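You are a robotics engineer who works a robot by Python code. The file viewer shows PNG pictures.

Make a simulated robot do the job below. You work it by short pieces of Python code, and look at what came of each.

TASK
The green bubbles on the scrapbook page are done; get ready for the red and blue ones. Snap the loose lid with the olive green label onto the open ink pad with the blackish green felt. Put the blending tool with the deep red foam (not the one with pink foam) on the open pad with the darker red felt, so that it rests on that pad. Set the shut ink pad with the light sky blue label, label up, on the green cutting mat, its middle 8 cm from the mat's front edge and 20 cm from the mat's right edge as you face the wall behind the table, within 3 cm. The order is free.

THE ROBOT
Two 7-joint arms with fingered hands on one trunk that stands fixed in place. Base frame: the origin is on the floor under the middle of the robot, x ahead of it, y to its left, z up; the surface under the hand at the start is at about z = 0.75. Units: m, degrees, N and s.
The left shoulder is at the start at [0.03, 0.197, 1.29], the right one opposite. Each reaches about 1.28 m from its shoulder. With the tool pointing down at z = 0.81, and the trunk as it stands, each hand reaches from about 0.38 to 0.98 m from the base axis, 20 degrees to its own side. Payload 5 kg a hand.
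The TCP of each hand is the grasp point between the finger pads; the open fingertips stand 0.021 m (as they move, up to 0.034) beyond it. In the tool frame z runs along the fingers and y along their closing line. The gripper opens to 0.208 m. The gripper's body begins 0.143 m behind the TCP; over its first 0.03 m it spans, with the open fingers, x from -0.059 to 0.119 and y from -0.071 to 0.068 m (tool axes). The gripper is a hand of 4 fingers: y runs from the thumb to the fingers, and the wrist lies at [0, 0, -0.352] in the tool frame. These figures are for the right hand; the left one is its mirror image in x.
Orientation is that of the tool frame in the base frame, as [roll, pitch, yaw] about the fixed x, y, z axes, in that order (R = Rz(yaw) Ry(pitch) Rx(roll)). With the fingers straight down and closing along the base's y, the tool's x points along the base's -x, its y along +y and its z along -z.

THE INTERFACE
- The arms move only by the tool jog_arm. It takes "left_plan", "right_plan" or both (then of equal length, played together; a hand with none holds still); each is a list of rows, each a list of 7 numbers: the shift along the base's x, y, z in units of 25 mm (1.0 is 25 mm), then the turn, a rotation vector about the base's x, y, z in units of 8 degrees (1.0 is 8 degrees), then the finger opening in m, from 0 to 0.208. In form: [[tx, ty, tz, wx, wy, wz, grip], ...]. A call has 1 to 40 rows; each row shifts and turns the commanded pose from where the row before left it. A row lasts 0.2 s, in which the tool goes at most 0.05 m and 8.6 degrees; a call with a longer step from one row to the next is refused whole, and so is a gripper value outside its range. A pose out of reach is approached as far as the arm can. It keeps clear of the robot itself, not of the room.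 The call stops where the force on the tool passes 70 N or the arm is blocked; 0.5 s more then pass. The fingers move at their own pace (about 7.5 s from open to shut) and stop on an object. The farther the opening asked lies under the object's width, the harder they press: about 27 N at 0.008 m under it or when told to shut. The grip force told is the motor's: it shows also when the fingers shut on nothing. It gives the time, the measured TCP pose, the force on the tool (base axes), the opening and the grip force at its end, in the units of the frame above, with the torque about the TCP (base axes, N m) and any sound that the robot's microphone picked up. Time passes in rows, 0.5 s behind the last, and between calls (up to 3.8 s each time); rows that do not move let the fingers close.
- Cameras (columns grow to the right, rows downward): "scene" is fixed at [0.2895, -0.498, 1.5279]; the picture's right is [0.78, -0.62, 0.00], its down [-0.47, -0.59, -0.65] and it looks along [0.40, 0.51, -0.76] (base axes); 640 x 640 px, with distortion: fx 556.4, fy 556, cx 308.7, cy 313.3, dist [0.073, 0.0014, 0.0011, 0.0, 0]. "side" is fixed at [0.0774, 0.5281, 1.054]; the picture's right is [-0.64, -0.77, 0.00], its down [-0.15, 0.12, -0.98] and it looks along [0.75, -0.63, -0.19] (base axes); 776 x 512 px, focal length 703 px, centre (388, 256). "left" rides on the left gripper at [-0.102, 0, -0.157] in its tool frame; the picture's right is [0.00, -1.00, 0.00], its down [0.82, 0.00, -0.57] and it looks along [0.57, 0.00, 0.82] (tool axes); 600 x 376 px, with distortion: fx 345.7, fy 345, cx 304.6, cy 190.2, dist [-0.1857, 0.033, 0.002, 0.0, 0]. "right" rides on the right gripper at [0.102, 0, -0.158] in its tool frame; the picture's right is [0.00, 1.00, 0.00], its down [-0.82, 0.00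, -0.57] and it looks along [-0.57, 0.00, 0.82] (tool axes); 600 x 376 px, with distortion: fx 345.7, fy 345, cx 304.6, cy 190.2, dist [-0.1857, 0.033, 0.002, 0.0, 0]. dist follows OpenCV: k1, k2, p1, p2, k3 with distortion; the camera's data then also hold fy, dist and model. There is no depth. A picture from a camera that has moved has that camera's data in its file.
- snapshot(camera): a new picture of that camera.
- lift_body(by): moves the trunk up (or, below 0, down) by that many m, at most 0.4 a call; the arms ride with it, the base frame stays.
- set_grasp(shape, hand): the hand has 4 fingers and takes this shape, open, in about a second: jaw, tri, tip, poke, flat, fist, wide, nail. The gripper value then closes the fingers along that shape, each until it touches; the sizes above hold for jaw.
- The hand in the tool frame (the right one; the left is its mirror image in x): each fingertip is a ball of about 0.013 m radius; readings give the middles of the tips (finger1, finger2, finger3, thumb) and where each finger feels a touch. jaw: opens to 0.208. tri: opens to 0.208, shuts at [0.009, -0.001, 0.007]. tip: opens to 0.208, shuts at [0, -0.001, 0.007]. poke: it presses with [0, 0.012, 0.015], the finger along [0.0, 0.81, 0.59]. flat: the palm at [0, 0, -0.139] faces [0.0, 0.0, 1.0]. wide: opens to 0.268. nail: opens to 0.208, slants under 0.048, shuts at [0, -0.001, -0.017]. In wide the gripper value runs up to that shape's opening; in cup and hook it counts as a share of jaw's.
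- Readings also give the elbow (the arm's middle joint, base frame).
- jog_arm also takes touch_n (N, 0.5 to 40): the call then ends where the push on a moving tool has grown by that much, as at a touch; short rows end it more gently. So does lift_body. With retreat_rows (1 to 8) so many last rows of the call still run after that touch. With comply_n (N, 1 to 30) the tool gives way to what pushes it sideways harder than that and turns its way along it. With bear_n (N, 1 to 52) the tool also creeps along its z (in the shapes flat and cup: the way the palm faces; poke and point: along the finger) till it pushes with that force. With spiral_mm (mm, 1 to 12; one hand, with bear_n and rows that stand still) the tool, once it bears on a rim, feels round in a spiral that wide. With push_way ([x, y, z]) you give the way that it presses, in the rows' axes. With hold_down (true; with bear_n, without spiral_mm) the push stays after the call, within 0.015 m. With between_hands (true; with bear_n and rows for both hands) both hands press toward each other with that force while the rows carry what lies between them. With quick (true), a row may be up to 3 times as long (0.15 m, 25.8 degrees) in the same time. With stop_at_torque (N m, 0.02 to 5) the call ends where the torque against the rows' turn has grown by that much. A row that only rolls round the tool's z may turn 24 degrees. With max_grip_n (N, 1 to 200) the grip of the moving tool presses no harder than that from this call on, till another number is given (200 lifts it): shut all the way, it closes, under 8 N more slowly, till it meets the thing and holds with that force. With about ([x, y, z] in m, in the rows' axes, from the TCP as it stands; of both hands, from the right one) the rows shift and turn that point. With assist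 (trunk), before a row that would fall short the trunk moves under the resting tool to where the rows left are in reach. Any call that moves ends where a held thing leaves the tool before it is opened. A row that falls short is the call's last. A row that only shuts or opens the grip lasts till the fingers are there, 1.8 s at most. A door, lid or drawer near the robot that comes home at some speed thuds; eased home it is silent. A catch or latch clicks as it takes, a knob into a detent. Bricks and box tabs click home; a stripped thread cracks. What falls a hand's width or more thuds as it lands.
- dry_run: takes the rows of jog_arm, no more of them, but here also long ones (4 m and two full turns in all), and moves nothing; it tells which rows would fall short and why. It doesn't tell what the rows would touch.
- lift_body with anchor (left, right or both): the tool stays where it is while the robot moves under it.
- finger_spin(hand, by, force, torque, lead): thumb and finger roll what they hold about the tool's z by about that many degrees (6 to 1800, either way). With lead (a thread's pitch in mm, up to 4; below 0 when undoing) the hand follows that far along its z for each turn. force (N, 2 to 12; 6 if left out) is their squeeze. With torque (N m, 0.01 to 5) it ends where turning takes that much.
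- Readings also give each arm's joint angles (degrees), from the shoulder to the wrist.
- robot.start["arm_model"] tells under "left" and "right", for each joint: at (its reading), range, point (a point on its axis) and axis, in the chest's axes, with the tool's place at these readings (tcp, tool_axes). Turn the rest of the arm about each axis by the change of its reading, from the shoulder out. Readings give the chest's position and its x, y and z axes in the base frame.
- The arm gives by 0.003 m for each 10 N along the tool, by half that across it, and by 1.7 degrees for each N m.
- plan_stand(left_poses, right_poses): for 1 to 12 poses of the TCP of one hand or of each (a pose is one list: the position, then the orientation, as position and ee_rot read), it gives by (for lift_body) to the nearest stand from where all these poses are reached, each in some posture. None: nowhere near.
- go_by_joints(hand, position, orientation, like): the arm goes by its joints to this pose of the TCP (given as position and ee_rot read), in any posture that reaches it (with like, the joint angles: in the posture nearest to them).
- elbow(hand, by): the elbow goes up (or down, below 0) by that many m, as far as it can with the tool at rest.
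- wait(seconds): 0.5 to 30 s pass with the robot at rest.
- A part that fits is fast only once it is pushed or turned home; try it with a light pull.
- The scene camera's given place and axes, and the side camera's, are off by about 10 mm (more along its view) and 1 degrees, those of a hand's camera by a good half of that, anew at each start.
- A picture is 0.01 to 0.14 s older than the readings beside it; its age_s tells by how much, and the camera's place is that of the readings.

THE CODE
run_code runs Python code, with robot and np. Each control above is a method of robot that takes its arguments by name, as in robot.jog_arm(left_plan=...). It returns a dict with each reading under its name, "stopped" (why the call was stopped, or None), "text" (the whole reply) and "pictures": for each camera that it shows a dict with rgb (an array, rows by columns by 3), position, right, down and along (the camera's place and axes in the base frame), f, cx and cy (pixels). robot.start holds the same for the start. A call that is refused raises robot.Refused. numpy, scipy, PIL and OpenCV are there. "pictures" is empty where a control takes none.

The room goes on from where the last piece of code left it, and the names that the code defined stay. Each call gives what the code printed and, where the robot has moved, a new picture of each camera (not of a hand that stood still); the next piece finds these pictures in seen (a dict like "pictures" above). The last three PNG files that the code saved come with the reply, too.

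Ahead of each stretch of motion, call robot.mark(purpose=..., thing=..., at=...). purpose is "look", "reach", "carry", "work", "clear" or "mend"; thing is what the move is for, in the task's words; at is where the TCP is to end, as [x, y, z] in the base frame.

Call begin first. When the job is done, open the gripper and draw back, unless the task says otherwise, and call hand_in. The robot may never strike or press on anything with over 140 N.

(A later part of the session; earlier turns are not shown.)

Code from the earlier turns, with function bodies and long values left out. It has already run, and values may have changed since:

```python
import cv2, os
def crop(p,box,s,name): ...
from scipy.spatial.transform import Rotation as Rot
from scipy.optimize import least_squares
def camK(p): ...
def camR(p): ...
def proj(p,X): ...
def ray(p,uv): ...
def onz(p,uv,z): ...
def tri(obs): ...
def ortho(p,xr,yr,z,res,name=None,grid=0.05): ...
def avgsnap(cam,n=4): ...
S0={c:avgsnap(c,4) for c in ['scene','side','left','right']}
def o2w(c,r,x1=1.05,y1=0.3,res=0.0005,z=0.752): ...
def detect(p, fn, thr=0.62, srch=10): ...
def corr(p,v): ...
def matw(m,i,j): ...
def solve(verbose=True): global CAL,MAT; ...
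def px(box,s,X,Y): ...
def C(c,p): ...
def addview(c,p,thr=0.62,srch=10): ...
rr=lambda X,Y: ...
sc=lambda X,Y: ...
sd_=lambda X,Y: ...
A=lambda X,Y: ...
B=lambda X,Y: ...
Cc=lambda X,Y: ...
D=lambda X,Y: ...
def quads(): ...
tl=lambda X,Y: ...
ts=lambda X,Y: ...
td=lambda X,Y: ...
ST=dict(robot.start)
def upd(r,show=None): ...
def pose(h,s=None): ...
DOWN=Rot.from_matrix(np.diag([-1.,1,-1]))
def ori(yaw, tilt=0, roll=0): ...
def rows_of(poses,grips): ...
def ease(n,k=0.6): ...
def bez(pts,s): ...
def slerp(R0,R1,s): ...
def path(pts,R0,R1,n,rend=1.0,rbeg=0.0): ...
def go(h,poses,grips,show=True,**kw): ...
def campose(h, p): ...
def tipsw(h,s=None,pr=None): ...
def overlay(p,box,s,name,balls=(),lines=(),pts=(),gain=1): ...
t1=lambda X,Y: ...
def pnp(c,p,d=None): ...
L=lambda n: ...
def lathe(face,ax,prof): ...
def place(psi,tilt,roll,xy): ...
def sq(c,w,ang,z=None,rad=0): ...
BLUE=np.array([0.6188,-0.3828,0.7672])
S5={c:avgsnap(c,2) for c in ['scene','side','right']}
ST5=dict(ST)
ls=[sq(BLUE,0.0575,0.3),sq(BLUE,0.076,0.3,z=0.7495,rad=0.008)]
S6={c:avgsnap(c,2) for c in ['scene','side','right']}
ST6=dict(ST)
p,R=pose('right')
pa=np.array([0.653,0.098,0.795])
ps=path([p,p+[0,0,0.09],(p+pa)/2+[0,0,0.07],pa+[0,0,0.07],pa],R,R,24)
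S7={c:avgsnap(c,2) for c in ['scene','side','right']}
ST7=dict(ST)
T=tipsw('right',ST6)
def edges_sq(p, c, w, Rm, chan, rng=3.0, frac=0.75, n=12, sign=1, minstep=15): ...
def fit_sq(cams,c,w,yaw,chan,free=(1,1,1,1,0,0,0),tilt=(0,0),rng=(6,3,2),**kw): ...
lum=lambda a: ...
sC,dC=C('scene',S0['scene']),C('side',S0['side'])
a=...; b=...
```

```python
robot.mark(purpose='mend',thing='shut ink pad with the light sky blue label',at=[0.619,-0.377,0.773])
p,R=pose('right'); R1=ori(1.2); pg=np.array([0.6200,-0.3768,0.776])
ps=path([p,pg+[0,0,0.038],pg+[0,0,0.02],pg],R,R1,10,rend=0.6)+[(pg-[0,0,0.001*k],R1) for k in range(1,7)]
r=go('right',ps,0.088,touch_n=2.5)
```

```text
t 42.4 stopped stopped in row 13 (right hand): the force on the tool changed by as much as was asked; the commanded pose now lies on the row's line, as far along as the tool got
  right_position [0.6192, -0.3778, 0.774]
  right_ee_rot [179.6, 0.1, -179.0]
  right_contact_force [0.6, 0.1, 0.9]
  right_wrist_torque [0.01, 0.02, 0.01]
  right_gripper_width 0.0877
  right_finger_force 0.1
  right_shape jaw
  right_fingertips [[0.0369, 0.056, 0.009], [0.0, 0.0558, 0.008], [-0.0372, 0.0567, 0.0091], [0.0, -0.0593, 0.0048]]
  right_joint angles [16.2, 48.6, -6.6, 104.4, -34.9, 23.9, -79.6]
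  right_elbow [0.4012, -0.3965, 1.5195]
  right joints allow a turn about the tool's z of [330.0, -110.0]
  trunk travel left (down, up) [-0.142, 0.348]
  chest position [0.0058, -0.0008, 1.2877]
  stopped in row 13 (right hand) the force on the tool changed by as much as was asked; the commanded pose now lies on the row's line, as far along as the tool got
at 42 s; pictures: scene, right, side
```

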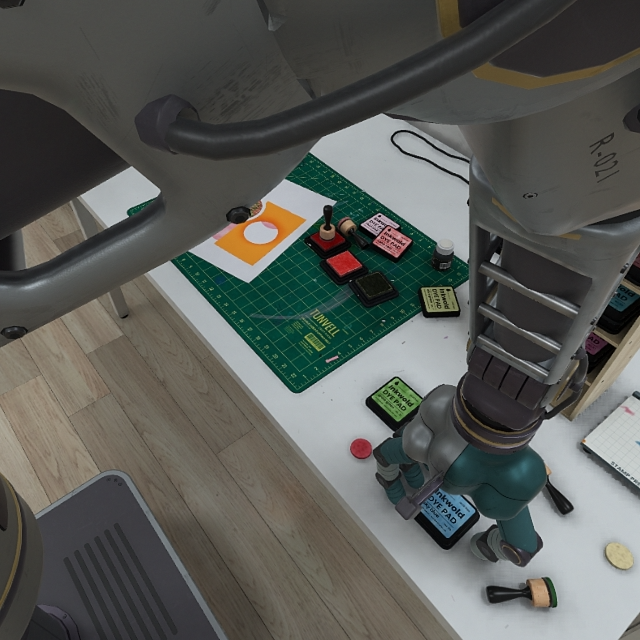

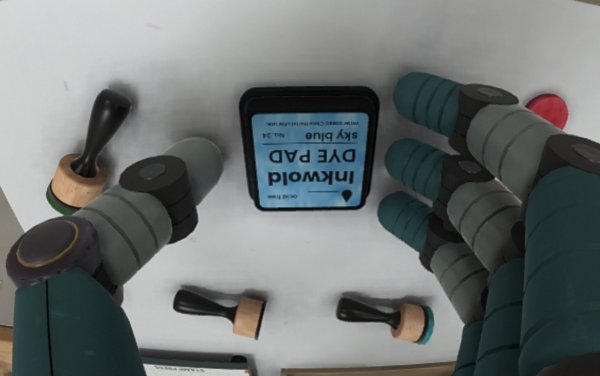

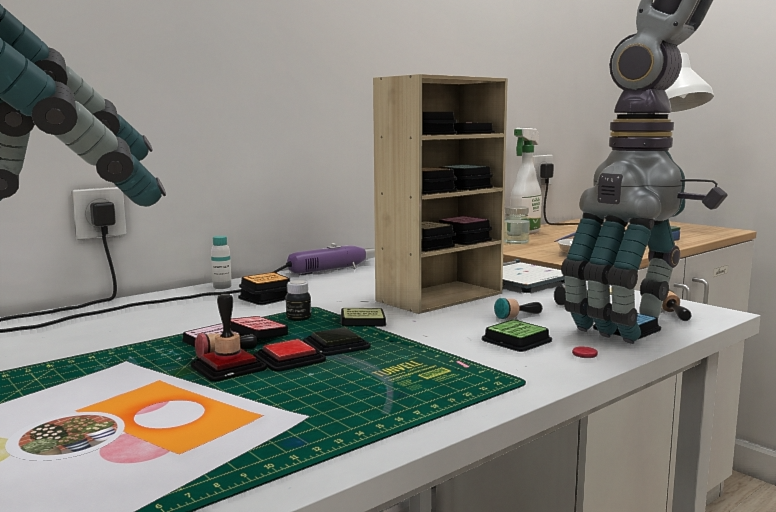

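```python
S8={c:avgsnap(c,2) for c in ['side','right']}; ST8=dict(ST)
def inhand(q,guess=(0.001,-0.001,0.007),yaw=0,free=(1,1,1,1,1,1,0),w=0.0585,rng=(6,3,2)):
    a,b=campose('right',q); cq=dict(C('right',q))
    Rt=(b*DOWN.inv()) # hand frame: x ahead,y to fingers,z up
    cq['position']=Rt.inv().apply(cq['position']-a); cq['right'],cq['down'],cq['along']=Rt.inv().apply(camR(cq))
    return fit_sq([cq],DOWN.apply(guess),w,yaw,lum,free=free,rng=rng)
x=inhand(S8['right'])
r=upd(robot.jog_arm(right_plan=[[0,0.03,0,0,0,0,0.056]]+[[0,0,0,0,0,0,0.056]]*3,max_grip_n=15),'right')
q1=robot.snapshot(camera='right')['pictures']['right']; x=inhand(q1)
r=upd(robot.jog_arm(right_plan=[[0,0,d/25,0,0,0,0.056] for d in (1,1.5,2,2.5,3)]),'right')
q2=robot.snapshot(camera='right')['pictures']['right']; x=inhand(q2)
overlay(C('side',S8['side']),(560,280,690,355),9,'b.png',gain=1.6)
```

```text
centre [-0.0008  0.0009 -0.0053] yaw,tx,ty [ 0.18 -0.74 -0.13] w 0.0585 n [48] med 0.11
t 44.0 stopped None
  right_position [0.6198, -0.3776, 0.7727]
  right_ee_rot [179.8, 0.1, -179.0]
  right_contact_force [-1.3, -0.4, -0.1]
  right_mean force [0.24, 0.2, -0.37]
  right_wrist_torque [0.04, -0.01, -0.02]
  right_gripper_width 0.0625
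  right_finger_force 15.3
  right_shape jaw
  right_fingertips [[0.0368, 0.0417, 0.0078], [-0.0005, 0.0441, 0.0079], [-0.0373, 0.042, 0.008], [0.0002, -0.046, 0.0058]]
  right_touch [[0.0303, 0.0329, 0.0078], [0.0002, 0.0329, 0.0088], [-0.0312, 0.0336, 0.0082], [0.0, -0.0345, 0.0071]]
  right_joint angles [16.0, 48.6, -6.7, 104.4, -34.9, 23.8, -79.4]
  right_elbow [0.3995, -0.3992, 1.5187]
  right joints allow a turn about the tool's z of [330.0, -120.0]
  trunk travel left (down, up) [-0.142, 0.348]
  chest position [0.0058, -0.0007, 1.2877]
centre [-0.0009 -0.0022 -0.0052] yaw,tx,ty [ 0.08 -0.67  0.01] w 0.0585 n [48] med 0.1
t 45.5 stopped None
  right_position [0.6196, -0.3782, 0.7825]
  right_ee_rot [179.8, 0.1, -179.0]
  right_contact_force [-1.0, -0.6, -0.4]
  right_wrist_torque [0.01, -0.03, 0.02]
  right_gripper_width 0.0625
  right_finger_force 14.8
  right_shape jaw
  right_fingertips [[0.0368, 0.0417, 0.0078], [-0.0005, 0.0441, 0.0079], [-0.0373, 0.042, 0.008], [0.0002, -0.046, 0.0058]]
  right_touch [[0.03, 0.0326, 0.0089], [0.0002, 0.0333, 0.0088], [-0.0311, 0.0327, 0.0082], [0.0002, -0.0344, 0.0069]]
  right_joint angles [15.9, 47.6, -6.4, 104.8, -34.8, 24.5, -79.6]
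  right_elbow [0.3943, -0.3984, 1.5262]
  right joints allow a turn about the tool's z of [330.0, -110.0]
  trunk travel left (down, up) [-0.142, 0.348]
  chest position [0.0058, -0.0007, 1.2877]
centre [-0.0009 -0.0022 -0.0052] yaw,tx,ty [ 0.01 -0.67 -0.  ] w 0.0585 n [48] med 0.09
at 45 s; pictures: scene, right, side, b.png
```

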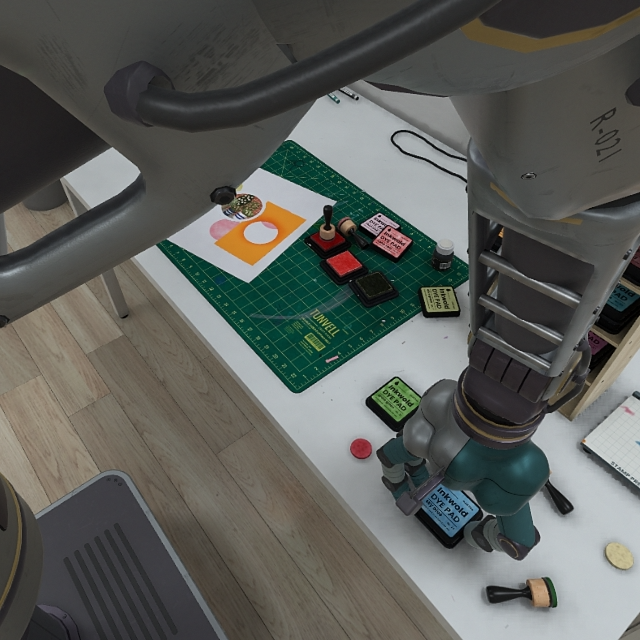

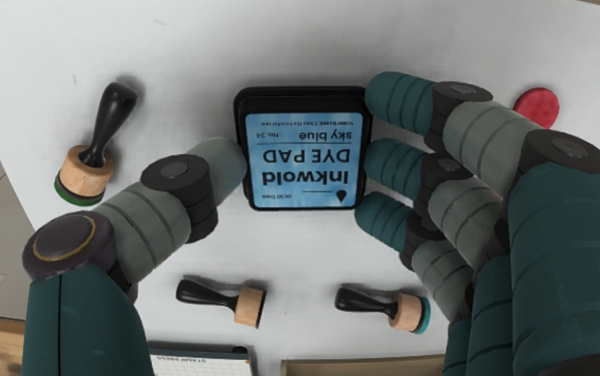

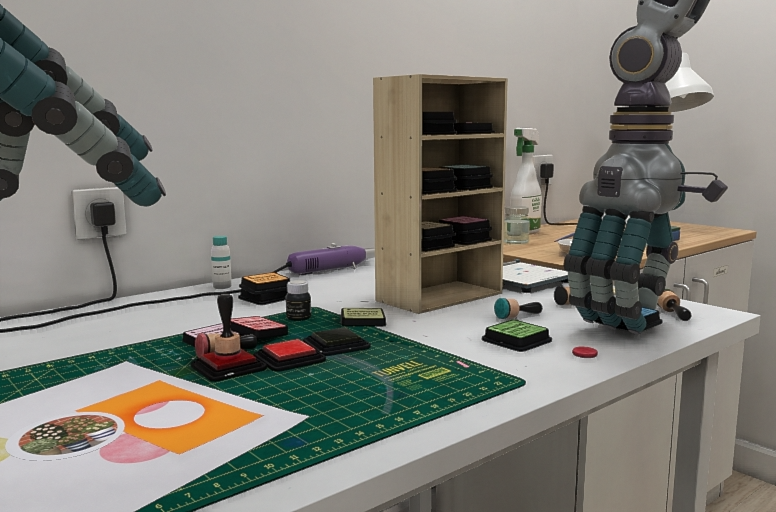

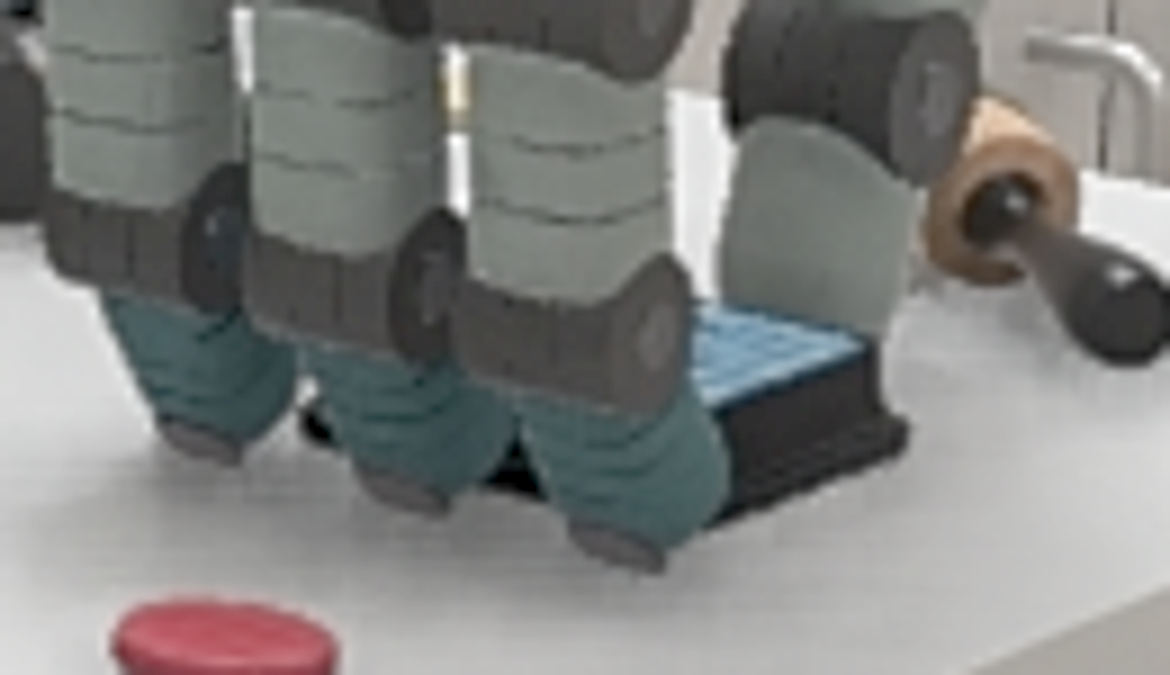

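```python
x=inhand(robot.snapshot(camera='right')['pictures']['right'])
robot.mark(purpose='carry',thing='shut ink pad with the light sky blue label',at=[0.653,0.098,0.776])
p,R=pose('right'); pa=np.array([0.653,0.098,0.791])
ps=path([p,p+[0,0.005,0.045],(p+pa)/2+[0,0,0.04],pa+[0,-0.005,0.04],pa],R,ori(0.1),24)
r=go('right',ps,0.056)
x=inhand(robot.snapshot(camera='right')['pictures']['right'])
```

```text
centre [-0.001  -0.0022 -0.0051] yaw,tx,ty [ 0.05 -0.65  0.06] w 0.0585 n [48] med 0.07
t 51.4 stopped None
  right_position [0.653, 0.0994, 0.7927]
  right_ee_rot [180.0, -0.2, -179.6]
  right_contact_force [0.0, 0.0, -0.8]
  right_wrist_torque [-0.02, -0.01, 0.01]
  right_gripper_width 0.0621
  right_finger_force 15.2
  right_shape jaw
  right_fingertips [[0.0368, 0.0417, 0.0078], [-0.0005, 0.0441, 0.0079], [-0.0373, 0.042, 0.008], [0.0002, -0.046, 0.0058]]
  right_touch [[0.0302, 0.0331, 0.0084], [-0.0001, 0.0328, 0.009], [-0.0306, 0.0339, 0.0077], [-0.0005, -0.0339, 0.0065]]
  right_joint angles [-24.4, 65.7, -5.5, 92.5, -26.1, 32.1, -45.2]
  right_elbow [0.4409, -0.0822, 1.4993]
  right joints allow a turn about the tool's z of [50.0, -150.0]
  trunk travel left (down, up) [-0.142, 0.348]
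  chest position [0.0065, 0.002, 1.2887]
centre [-0.001  -0.0023 -0.005 ] yaw,tx,ty [ 0.04 -0.74  0.17] w 0.0585 n [48] med 0.08
at 51 s; pictures: scene, right, side
```

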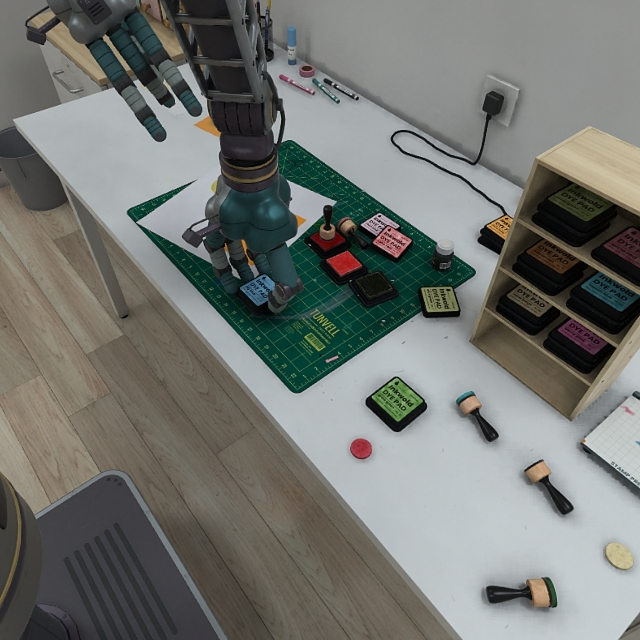

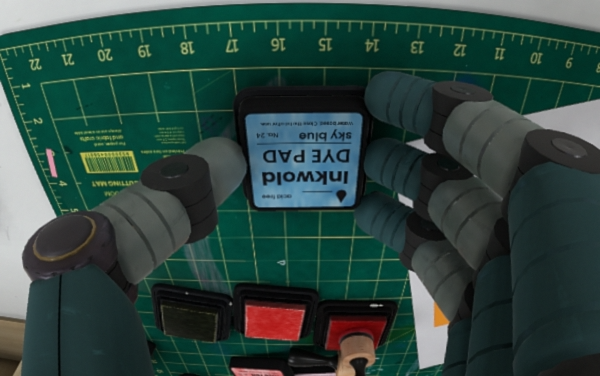

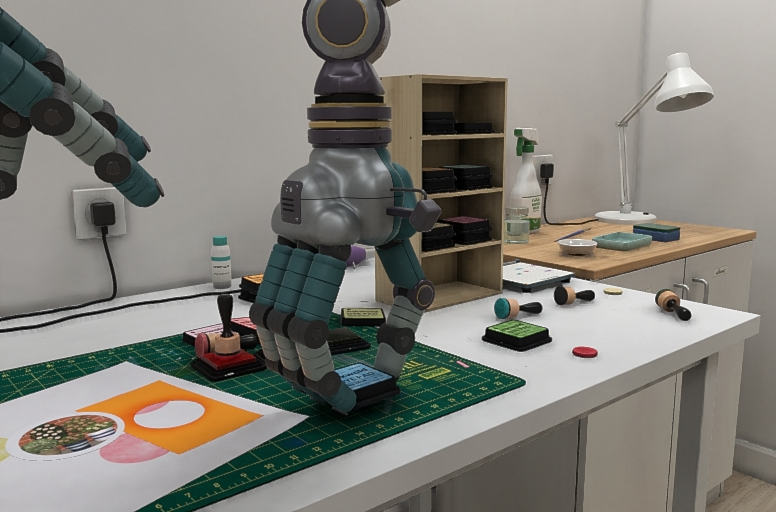

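```python
S9={c:avgsnap(c,2) for c in ['scene','side','right']}; ST9=dict(ST)
print(addview('right',S9['right'])); r9=pnp('right',S9['right'])
x=fit_sq([r9],[0.652,0.097,0.786],0.0585,0.3,lum,free=(1,1,1,1,1,1,0),rng=(8,3,2))
print('front edge',onz(r9,[(300,3.5),(150,12)],MAT[3]),'right edge',onz(r9,[(24,150)],MAT[3]))
ortho(r9,(0.55,1.0),(-0.15,0.25),MAT[3],0.0004,'a.png')
T=tipsw('right')
overlay(C('side',S9['side']),(240,230,450,430),5,'b.png',T,lines=[sq(x[:3],0.0585,np.degrees(x[3]))],gain=1.5)
```

```text
45
pnp [-0.0021 -0.0014  0.0003 -0.0001 -0.0062 -0.0017] 45 0.19214483240820687
centre [0.6501 0.0972 0.7845] yaw,tx,ty [ 0.42 -0.44  0.37] w 0.0585 n [48] med 0.09
front edge [[0.5727 0.0952 0.7516]
 [0.5732 0.0146 0.7516]] right edge [[ 0.6544 -0.1042  0.7516]]
at 51 s; pictures: a.png, b.png
```

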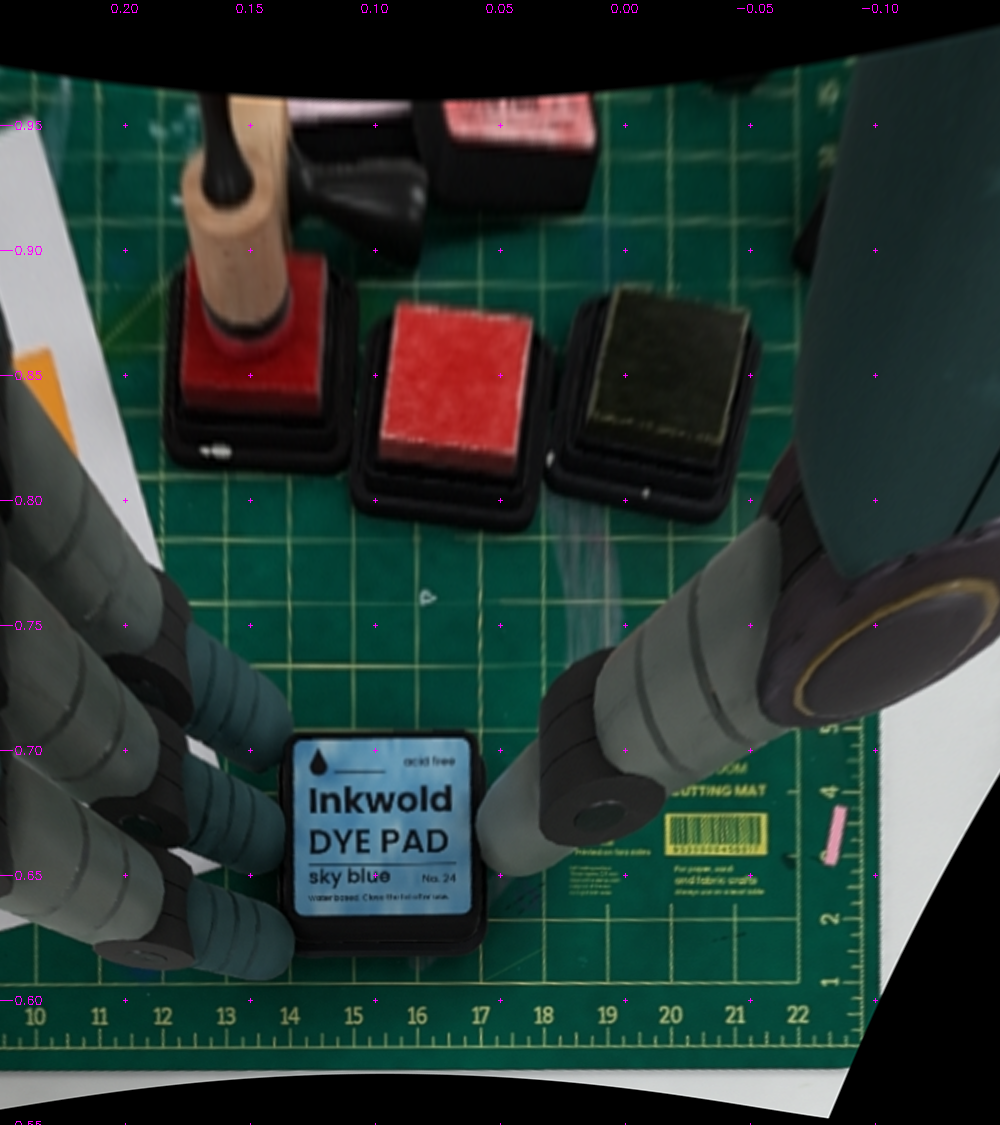

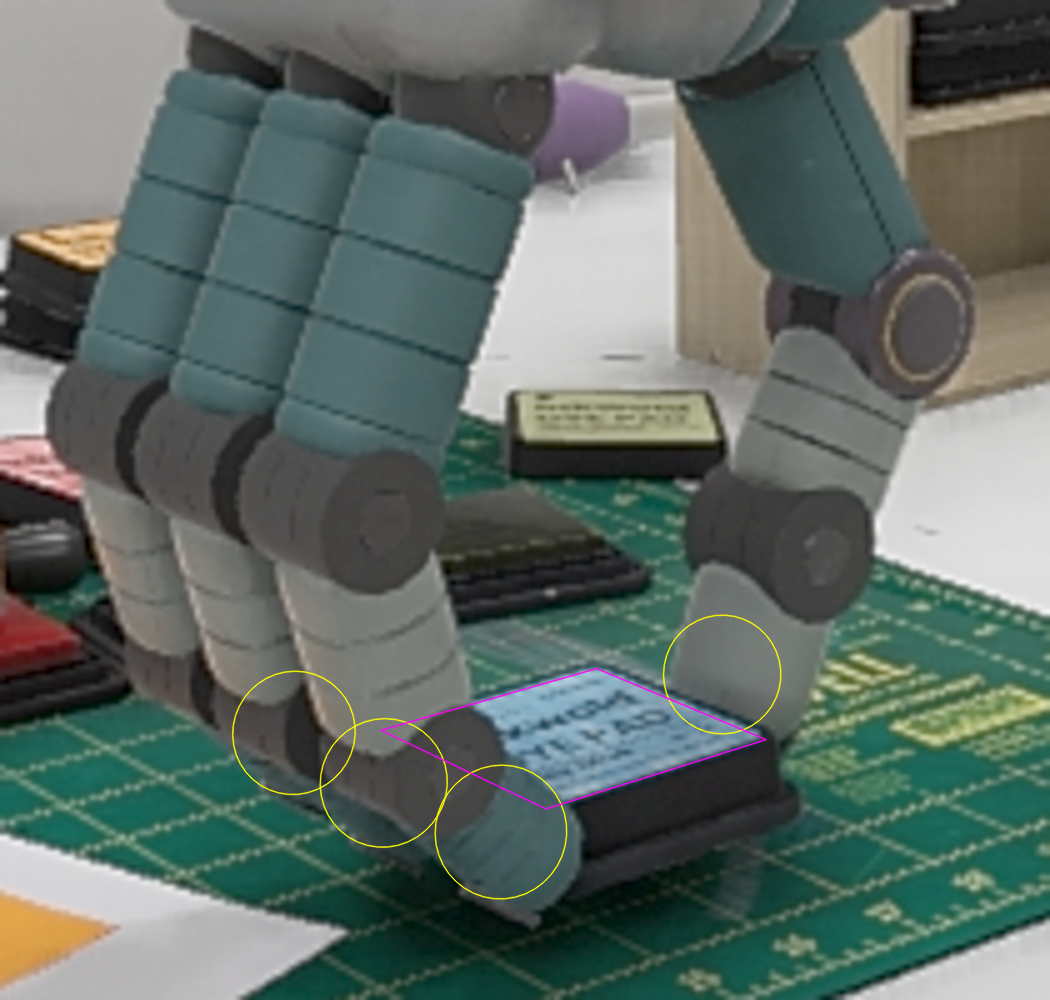

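```python
p,R=pose('right')
ps=[(p+np.array(d),R) for d in [(0,0,0),(0.0007,0,-0.004),(0.0014,0,-0.008),(0.002,0,-0.011),(0.002,0,-0.013)]+[(0.002,0,-0.014-0.001*k) for k in range(6)]]
r=go('right',ps,0.056,touch_n=2.5)
q=robot.snapshot(camera='right')['pictures']['right']; addview('right',q); x=fit_sq([pnp('right',q)],[0.652,0.097,0.769],0.0585,0.3,lum,free=(1,1,1,1,1,1,0),rng=(8,3,2))
if x[2]<0.7705:
    robot.mark(purpose='clear',thing='shut ink pad with the light sky blue label',at=[0.655,0.099,0.80])
    r=upd(robot.jog_arm(right_plan=[[0,0,0,0,0,0,0.072],[0,0,0.06,0,0,0,0.078],[0,0,0.14,0,0,0,0.084],[0,0,0.3,0,0,0,0.084],[0,0,0.5,0,0,0,0.084]]),'right')
d9=C('side',S9['side']); p9,R9=pose('right',ST9)
for n,a,b in [('thumb pip',(940,312),(42,234)),('thumb dip',(820,553),(180,165)),('f1 pip',(385,522),(567,148)),('f1 dip',(460,765),(468,88))]:
    X,e=tri([(d9,px((240,230),5,*a)),(r9,b)]); print(n,R9.inv().apply(X-p9+[0.0015,0,0.0015]),e)
```

```text
t 53.6 stopped stopped in row 9 (right hand): the force on the tool changed by as much as was asked; the commanded pose now lies on the row's line, as far along as the tool got
  right_position [0.6538, 0.0973, 0.7757]
  right_ee_rot [180.0, -0.1, -179.6]
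  right_contact_force [0.0, 0.2, -0.3]
  right_wrist_torque [-0.01, 0.02, 0.04]
  right_gripper_width 0.0625
  right_finger_force 15.0
  right_shape jaw
  right_fingertips [[0.0368, 0.0417, 0.0078], [-0.0005, 0.0441, 0.0079], [-0.0373, 0.042, 0.008], [0.0002, -0.046, 0.0058]]
  right_touch [[0.03, 0.0334, 0.008], [-0.0001, 0.0333, 0.01], [-0.0309, 0.0326, 0.0079], [0.0005, -0.0334, 0.0066]]
  right_joint angles [-23.9, 67.2, -5.7, 91.7, -26.3, 31.3, -45.2]
  right_elbow [0.4513, -0.0775, 1.4899]
  right joints allow a turn about the tool's z of [40.0, -150.0]
  trunk travel left (down, up) [-0.143, 0.347]
  chest position [0.0065, 0.0019, 1.2887]
  stopped in row 9 (right hand) the force on the tool changed by as much as was asked; the commanded pose now lies on the row's line, as far along as the tool got
pnp [-0.0009 -0.0024 -0.0003  0.0006 -0.0054 -0.0007] 44 0.20220638152689197
centre [0.6519 0.0957 0.7689] yaw,tx,ty [ 0.54 -0.01  0.14] w 0.0585 n [48] med 0.09
t 55.9 stopped None
  right_position [0.6542, 0.0997, 0.8012]
  right_ee_rot [180.0, -0.1, -179.6]
  right_contact_force [-0.5, 0.0, 0.1]
  right_wrist_torque [-0.01, 0.03, 0.03]
  right_gripper_width 0.0834
  right_finger_force 0.0
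  right_shape jaw
  right_fingertips [[0.0368, 0.054, 0.008], [0.0004, 0.0543, 0.0078], [-0.0374, 0.0556, 0.0086], [0.0002, -0.0571, 0.0068]]
  right_joint angles [-24.3, 64.9, -5.2, 92.5, -26.1, 32.9, -45.3]
  right_elbow [0.441, -0.0807, 1.5055]
  right joints allow a turn about the tool's z of [50.0, -150.0]
  trunk travel left (down, up) [-0.143, 0.347]
  chest position [0.0063, 0.0019, 1.2887]
thumb pip [ 0.0242 -0.0902 -0.076 ] [array([ 1.4, -0.5]), array([4.6, 1.2])]
thumb dip [ 0.0212 -0.0557 -0.0269] [array([0.2, 0. ]), array([0.4, 0.3])]
f1 pip [ 0.0528  0.0789 -0.0694] [array([-0., -0.]), array([-0.1, -0.1])]
f1 dip [ 0.0541  0.0651 -0.0195] [array([-0.7, -0.4]), array([-1.1, -1.5])]
at 56 s; pictures: scene, right, side
```

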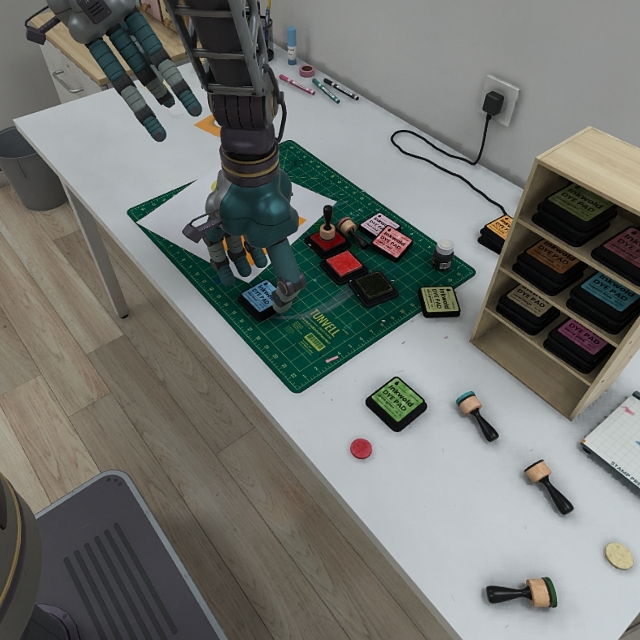

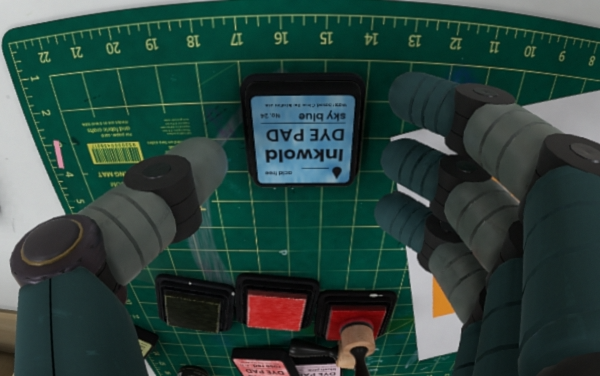

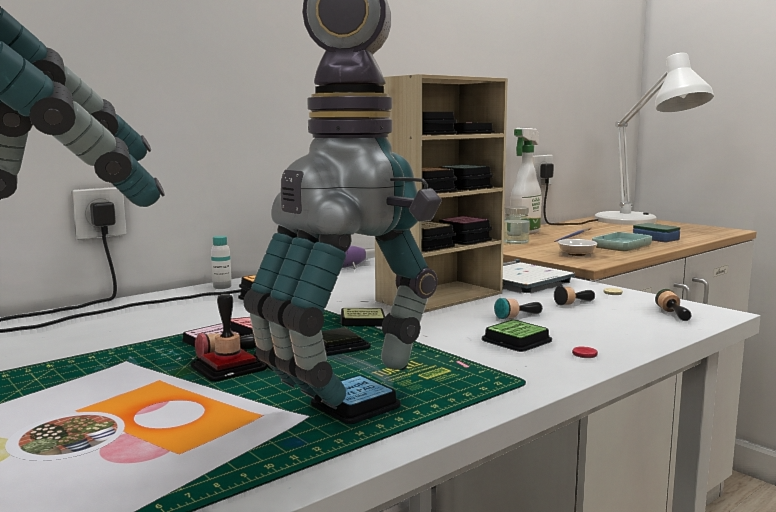

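```python
S10={c:avgsnap(c,2) for c in ['right']}; addview('right',S10['right'])
LID=np.array([0.9019,-0.1091,0.7627]); LY=55.5
def handballs(op):
    e=(op-0.0625)/2; Bs=[]
    def cap(a,b,r,n=5):
        for t in np.linspace(0,1,n): Bs.append([*(np.array(a)*(1-t)+np.array(b)*t),r])
    for x in(-0.041,0,0.041):
        cap([x*0.9,0.044+e,0.008],[x,0.065+e*0.9,-0.0195],0.014); cap([x,0.065+e*.9,-0.0195],[x,0.079+e*.6,-0.069],0.016); cap([x,0.079+e*.6,-0.069],[x,0.05,-0.145],0.018)
    cap([0,-0.046-e,0.006],[0,-0.056-e,-0.027],0.016)
    for x in(-0.012,0.012): cap([x,-0.056-e,-0.027],[x,-0.09-e*.6,-0.076],0.018); cap([x,-0.09-e*.6,-0.076],[x,-0.05,-0.145],0.018)
    for x in(-0.028,0.028):
        for y in(-0.035,0.035): cap([x,y,-0.17],[x*.5,y*.5,-0.22],0.04,2)
    cap([0.06,0,-0.17],[0.112,0,-0.168],0.02); cap([0,0,-0.22],[0,0,-0.352],0.065)
    return np.array(Bs)
def dbox(X,c,h,yaw=0):
    d=np.abs(Rot.from_euler('z',-yaw,degrees=True).apply(X-np.array(c)))-h; return np.linalg.norm(np.maximum(d,0),axis=1)+np.minimum(d.max(1),0)
def dcyl(X,c,r,top):
    a=np.hypot(*(X[:,:2]-c).T)-r; b=X[:,2]-top; return np.hypot(np.maximum(a,0),np.maximum(b,0))+np.minimum(np.maximum(a,b),0)
def clear(ps,op):
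    Bs=handballs(op); o={}
    for p,R in ps:
        X=p+R.apply(Bs[:,:3])
        for n,d in {'shelf':dbox(X,[0.933,-0.303,0.93],[0.056,0.1,0.189]),'bottle':dcyl(X,[0.9787,-0.0426],0.018,0.81),'tool':dcyl(X,[0.846,0.145],0.017,0.85),
          'greenflange':dbox(X,[0.8314,-0.009,0.754],[0.0375,0.0375,0.0025],-11.3),'greenfelt':dbox(X,[0.8314,-0.009,0.76],[0.0265,0.0265,0.0067],-11.3),'lred':dbox(X,[0.8256,0.07,0.76],[0.026,0.026,0.0067],-6.8),'blue':dbox(X,[0.652,0.096,0.76],[0.035,0.035,0.009])}.items():
            o[n]=min(o.get(n,9),round(float((d-Bs[:,3]).min()),4))
    return o
Rl=ori(LY,1.5,2.7)
pg=LID+[0,0,0.0115]+Rl.apply([0.002,0.002,0]); print(pg, tipsw('right',pr=(pg,Rl)))
print(clear([(pg,Rl)],0.08))
p,R=pose('right'); pa=pg+[-0.006,0.008,0.033]
ps=path([p,p+[0.01,-0.02,0.06],pa+[-0.09,0.03,0.06],pa],R,Rl,20,rend=0.8)
print(clear(ps,0.082)); print(robot.dry_run(right_plan=rows_of(ps+[(pg,Rl),(np.array([0.8314,-0.009,0.8]),ori(78.7)),(np.array([0.8314,-0.009,0.775]),ori(78.7))],[0.08]*40))['text'])
```

```text
[ 0.8991 -0.1096  0.7742] [[ 0.8336 -0.109   0.7678]
 [ 0.854  -0.0788  0.769 ]
 [ 0.8744 -0.047   0.7693]
 [ 0.9458 -0.1418  0.7648]]
{'shelf': 0.0023, 'bottle': 0.0609, 'tool': 0.1417, 'greenflange': 0.0056, 'greenfelt': 0.0098, 'lred': 0.0682, 'blue': 0.1866}
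{'shelf': 0.0103, 'bottle': 0.0579, 'tool': 0.094, 'greenflange': 0.0327, 'greenfelt': 0.0259, 'lred': 0.0655, 'blue': 0.0153}
every row is in reach
right fingertips at the last pose, as now bent (base frame): [[0.771, -0.035, 0.766], [0.779, 0.001, 0.766], [0.785, 0.037, 0.767], [0.888, -0.021, 0.769]]
at 56 s; pictures: scene, side
```

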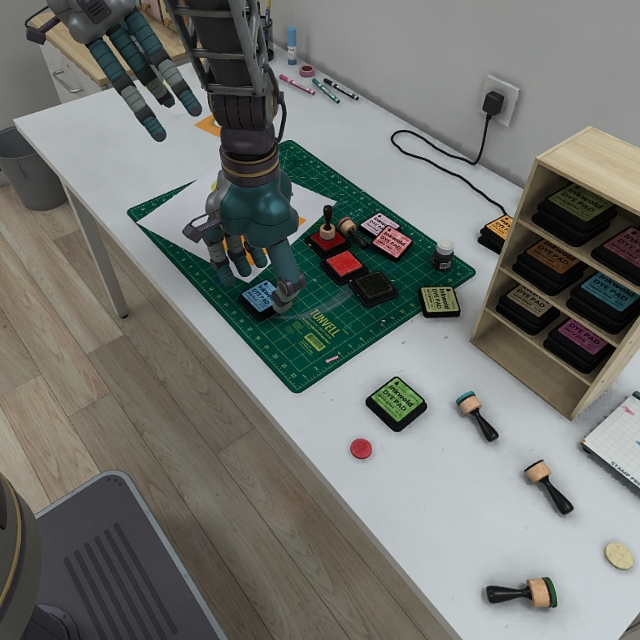

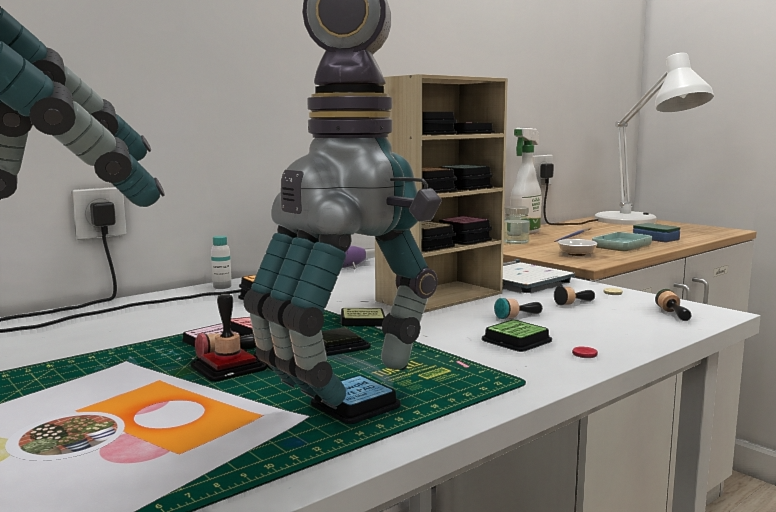

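```python
Bs=handballs(0.08); X=pg+Rl.apply(Bs[:,:3]); d=dbox(X,[0.933,-0.303,0.93],[0.056,0.1,0.189])-Bs[:,3]
for i in np.argsort(d)[:8]: print(Bs[i],d[i].round(4))
robot.mark(purpose='reach',thing='loose lid with the olive green label',at=[0.899,-0.109,0.774])
pa=pg+[-0.008,0.012,0.032]
ps=path([p,p+[0.01,-0.02,0.06],pa+[-0.09,0.03,0.06],pa],R,Rl,20,rend=0.8)
r=go('right',ps,0.080); print(pa,Rl.as_euler('xyz',degrees=True))
```

```text
[ 0.028 -0.035 -0.17   0.04 ] 0.0023
[ 0.086  0.    -0.169  0.02 ] 0.0068
[ 0.012  -0.0953 -0.076   0.018 ] 0.008
[ 0.012  -0.0953 -0.076   0.018 ] 0.008
[ 0.073   0.     -0.1695  0.02  ] 0.0094
[ 0.099   0.     -0.1685  0.02  ] 0.0102
[ 0.     0.    -0.352  0.065] 0.0117
[ 0.012  -0.0876 -0.0638  0.018 ] 0.0129
t 60.4 stopped None
  right_position [0.8907, -0.0969, 0.8052]
  right_ee_rot [177.1, 1.5, -124.7]
  right_contact_force [-0.8, 0.9, -1.3]
  right_wrist_torque [-0.01, 0.06, 0.01]
  right_gripper_width 0.0793
  right_finger_force 0.2
  right_shape jaw
  right_fingertips [[0.0374, 0.0527, 0.0083], [0.0005, 0.0514, 0.0096], [-0.0367, 0.0527, 0.0074], [-0.0003, -0.0549, 0.0047]]
  right_joint angles [3.5, 77.6, 14.6, 47.3, -36.1, 62.2, -126.1]
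  right_elbow [0.5042, -0.2357, 1.3444]
  right joints allow a turn about the tool's z of [330.0, -50.0]
  trunk travel left (down, up) [-0.143, 0.347]
  chest position [0.0068, 0.001, 1.2886]
[ 0.8911 -0.0976  0.8062] [ 177.2991    1.4983 -124.5707]
at 60 s; pictures: scene, right, side
```

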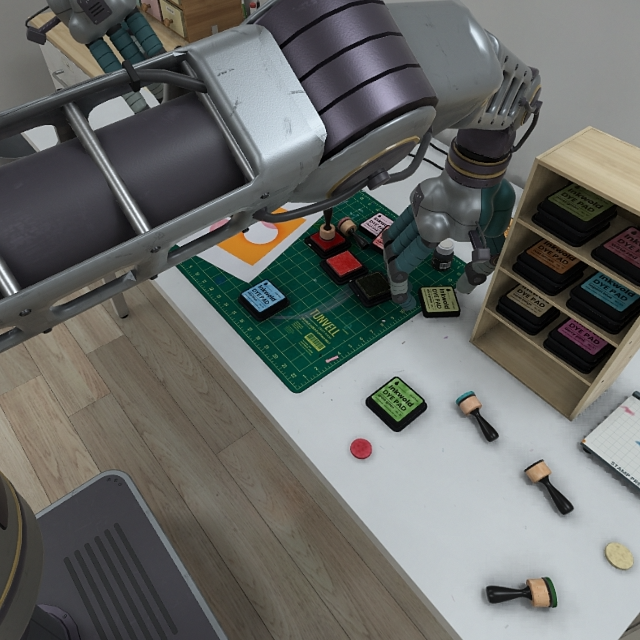

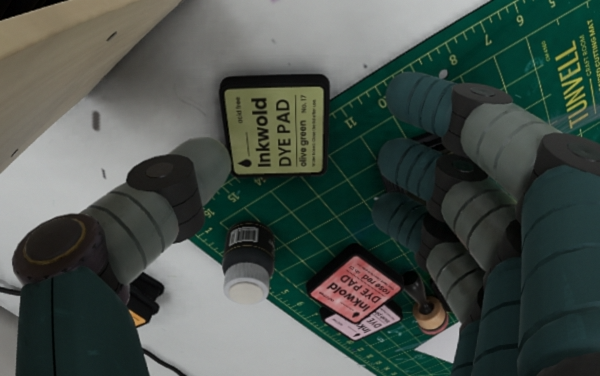

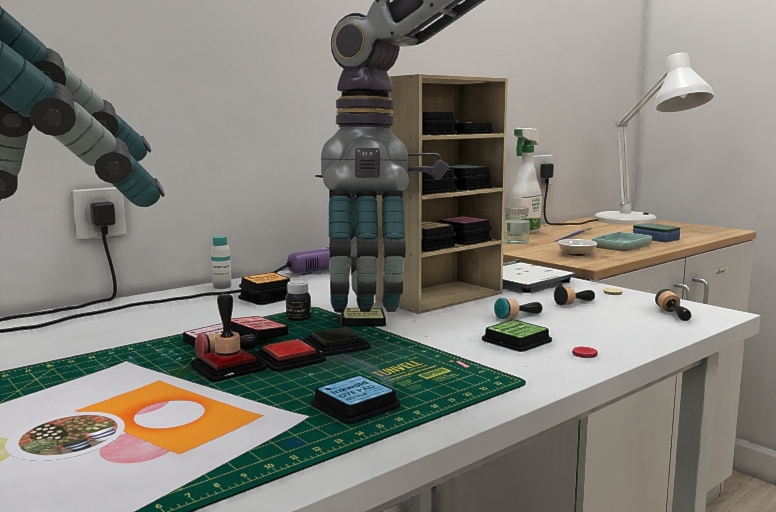

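```python
S11={c:avgsnap(c,3) for c in ['scene','side','right']}; ST11=dict(ST)
print(addview('right',S11['right'])); r11=pnp('right',S11['right'])
xl=fit_sq([r11,C('scene',S9['scene']),C('side',S9['side'])],LID,0.0585,-34.5,lum,free=(1,1,1,1,1,1,1),tilt=(3,0.6),rng=(3,1.5,1.5))
xh=inhand(S11['right'],guess=(0.003,-0.016,0.043),rng=(8,3,2))
def handpose(q,cq):
    # true hand pose from a PnP-refined camera
    a,b=campose('right',q); c0=C('right',q); dR=Rot.from_matrix(camR(cq).T@camR(c0))
    return cq['position']+dR.apply(a-c0['position']),dR*b
hp,hR=handpose(S11['right'],r11); print(hp,hR.as_euler('xyz',degrees=True),'lid in tool',hR.inv().apply(xl[:3]-hp))
T=tipsw('right',pr=(hp,hR))
overlay(C('side',S11['side']),(310,260,420,340),10,'a.png',T,gain=1.5)
overlay(C('scene',S11['scene']),(370,150,560,330),5.5,'b.png',T,gain=1.5)
overlay(r11,(150,50,480,260),3.5,'c.png',T,lines=[sq(xl[:3],xl[6],Rot.from_euler('zxy',xl[3:6]))],gain=1.5)
```

```text
33
pnp [ 0.0015 -0.0009  0.0003  0.0011 -0.0049 -0.0016] 33 0.12025225871449792
centre [ 0.9016 -0.1086  0.7629] yaw,tx,ty [-34.26   3.03   0.53] w 0.0585 n [48, 48, 47] med 0.11
centre [-0.0022 -0.0199 -0.0408] yaw,tx,ty [ 0.34 -1.41 -0.9 ] w 0.0585 n [48] med 0.1
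[ 0.8879 -0.0974  0.8045] [ 176.8214    1.3937 -124.6244] lid in tool [ 0.0024 -0.0199  0.0405]
at 60 s; pictures: a.png, b.png, c.png
```

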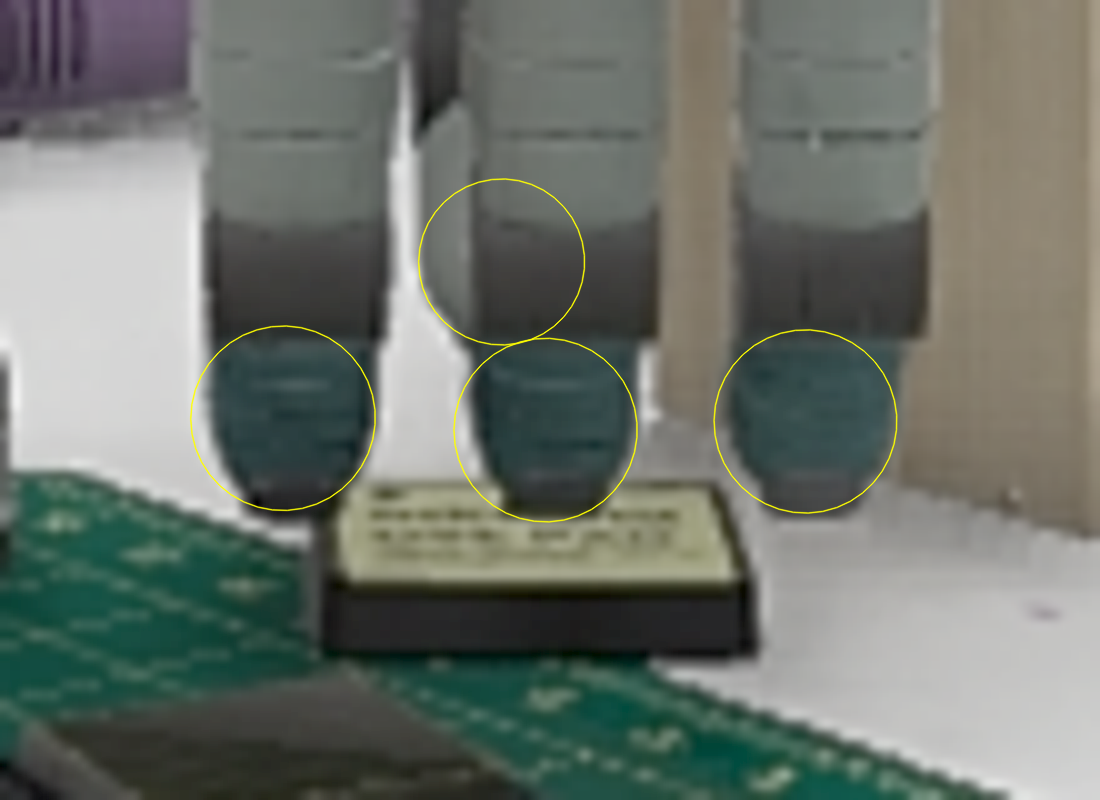

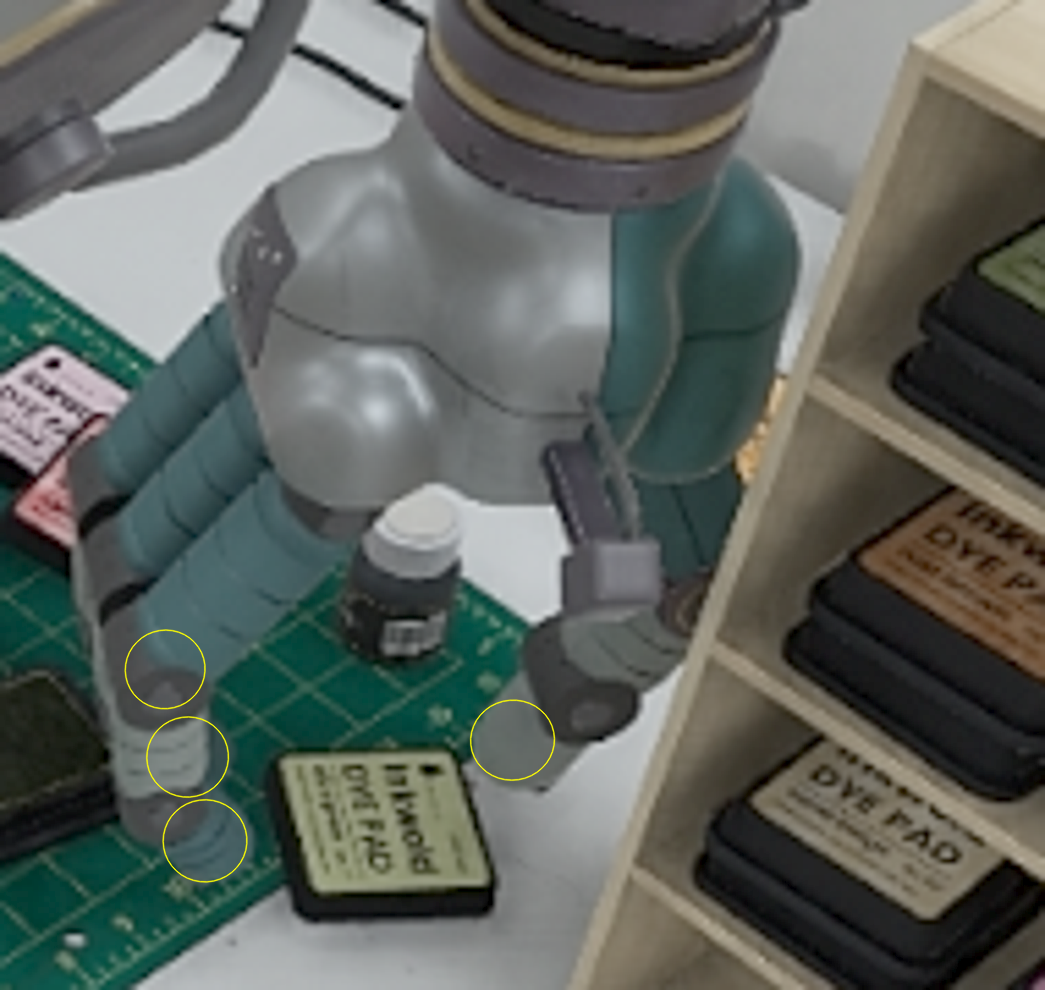

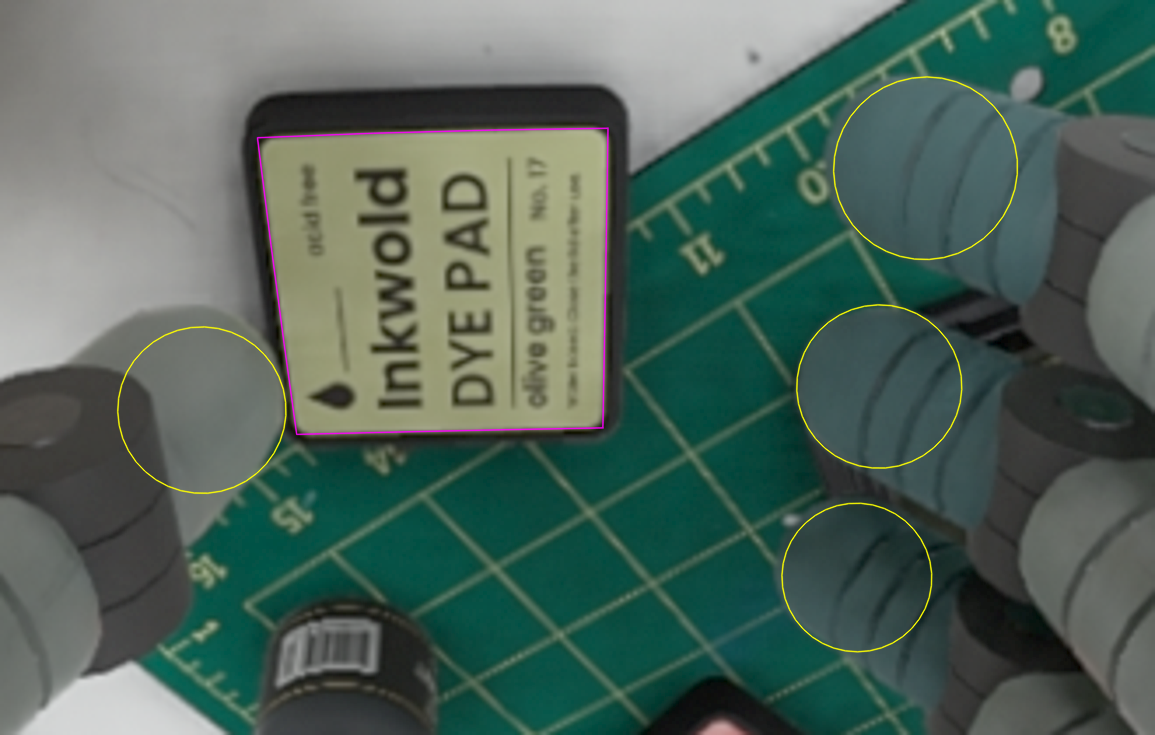

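```python
p,R=pose('right')
dR=ori(LY+0.3,1.5,1.5)*ori(LY,1.5,2.7).inv(); R1=dR*R
tgt=xl[:3]-(dR*hR).apply([-0.001,-0.0025,0.0135]); dp=tgt-hp; print(dp)
pg=p+dp
ps=path([p,pg+[0,0,0.025],pg+[0,0,0.016],pg],R,R1,10,rend=0.6)+[(pg-[0,0,0.001*k],R1) for k in range(1,8)]
r=go('right',ps,0.080,touch_n=3)
q=robot.snapshot(camera='right')['pictures']['right']; xh=inhand(q,guess=(-0.001,-0.002,0.010))
```

```text
[ 0.0113 -0.0111 -0.028 ]
t 63.9 stopped stopped in row 15 (right hand): the force on the tool changed by as much as was asked; the commanded pose now lies on the row's line, as far along as the tool got
  right_position [0.9039, -0.1102, 0.7741]
  right_ee_rot [178.3, 1.7, -124.1]
  right_contact_force [0.0, -0.5, 0.8]
  right_wrist_torque [-0.03, 0.02, -0.01]
  right_gripper_width 0.0799
  right_finger_force 0.1
  right_shape jaw
  right_fingertips [[0.0374, 0.0527, 0.0083], [-0.0001, 0.0529, 0.008], [-0.0367, 0.0527, 0.0074], [-0.0003, -0.0549, 0.0047]]
  right_touch [None, None, None, [0.0091, -0.0616, 0.0228]]
  right_joint angles [4.1, 81.0, 14.0, 43.5, -36.8, 60.9, -128.0]
  right_elbow [0.5101, -0.2308, 1.3143]
  right joints allow a turn about the tool's z of [320.0, -50.0]
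  trunk travel left (down, up) [-0.143, 0.347]
  chest position [0.0067, 0.001, 1.2885]
  stopped in row 15 (right hand) the force on the tool changed by as much as was asked; the commanded pose now lies on the row's line, as far along as the tool got
centre [ 0.0013 -0.0012 -0.0106] yaw,tx,ty [-0.32  0.05 -1.15] w 0.0585 n [48] med 0.09
at 64 s; pictures: scene, right, side
```

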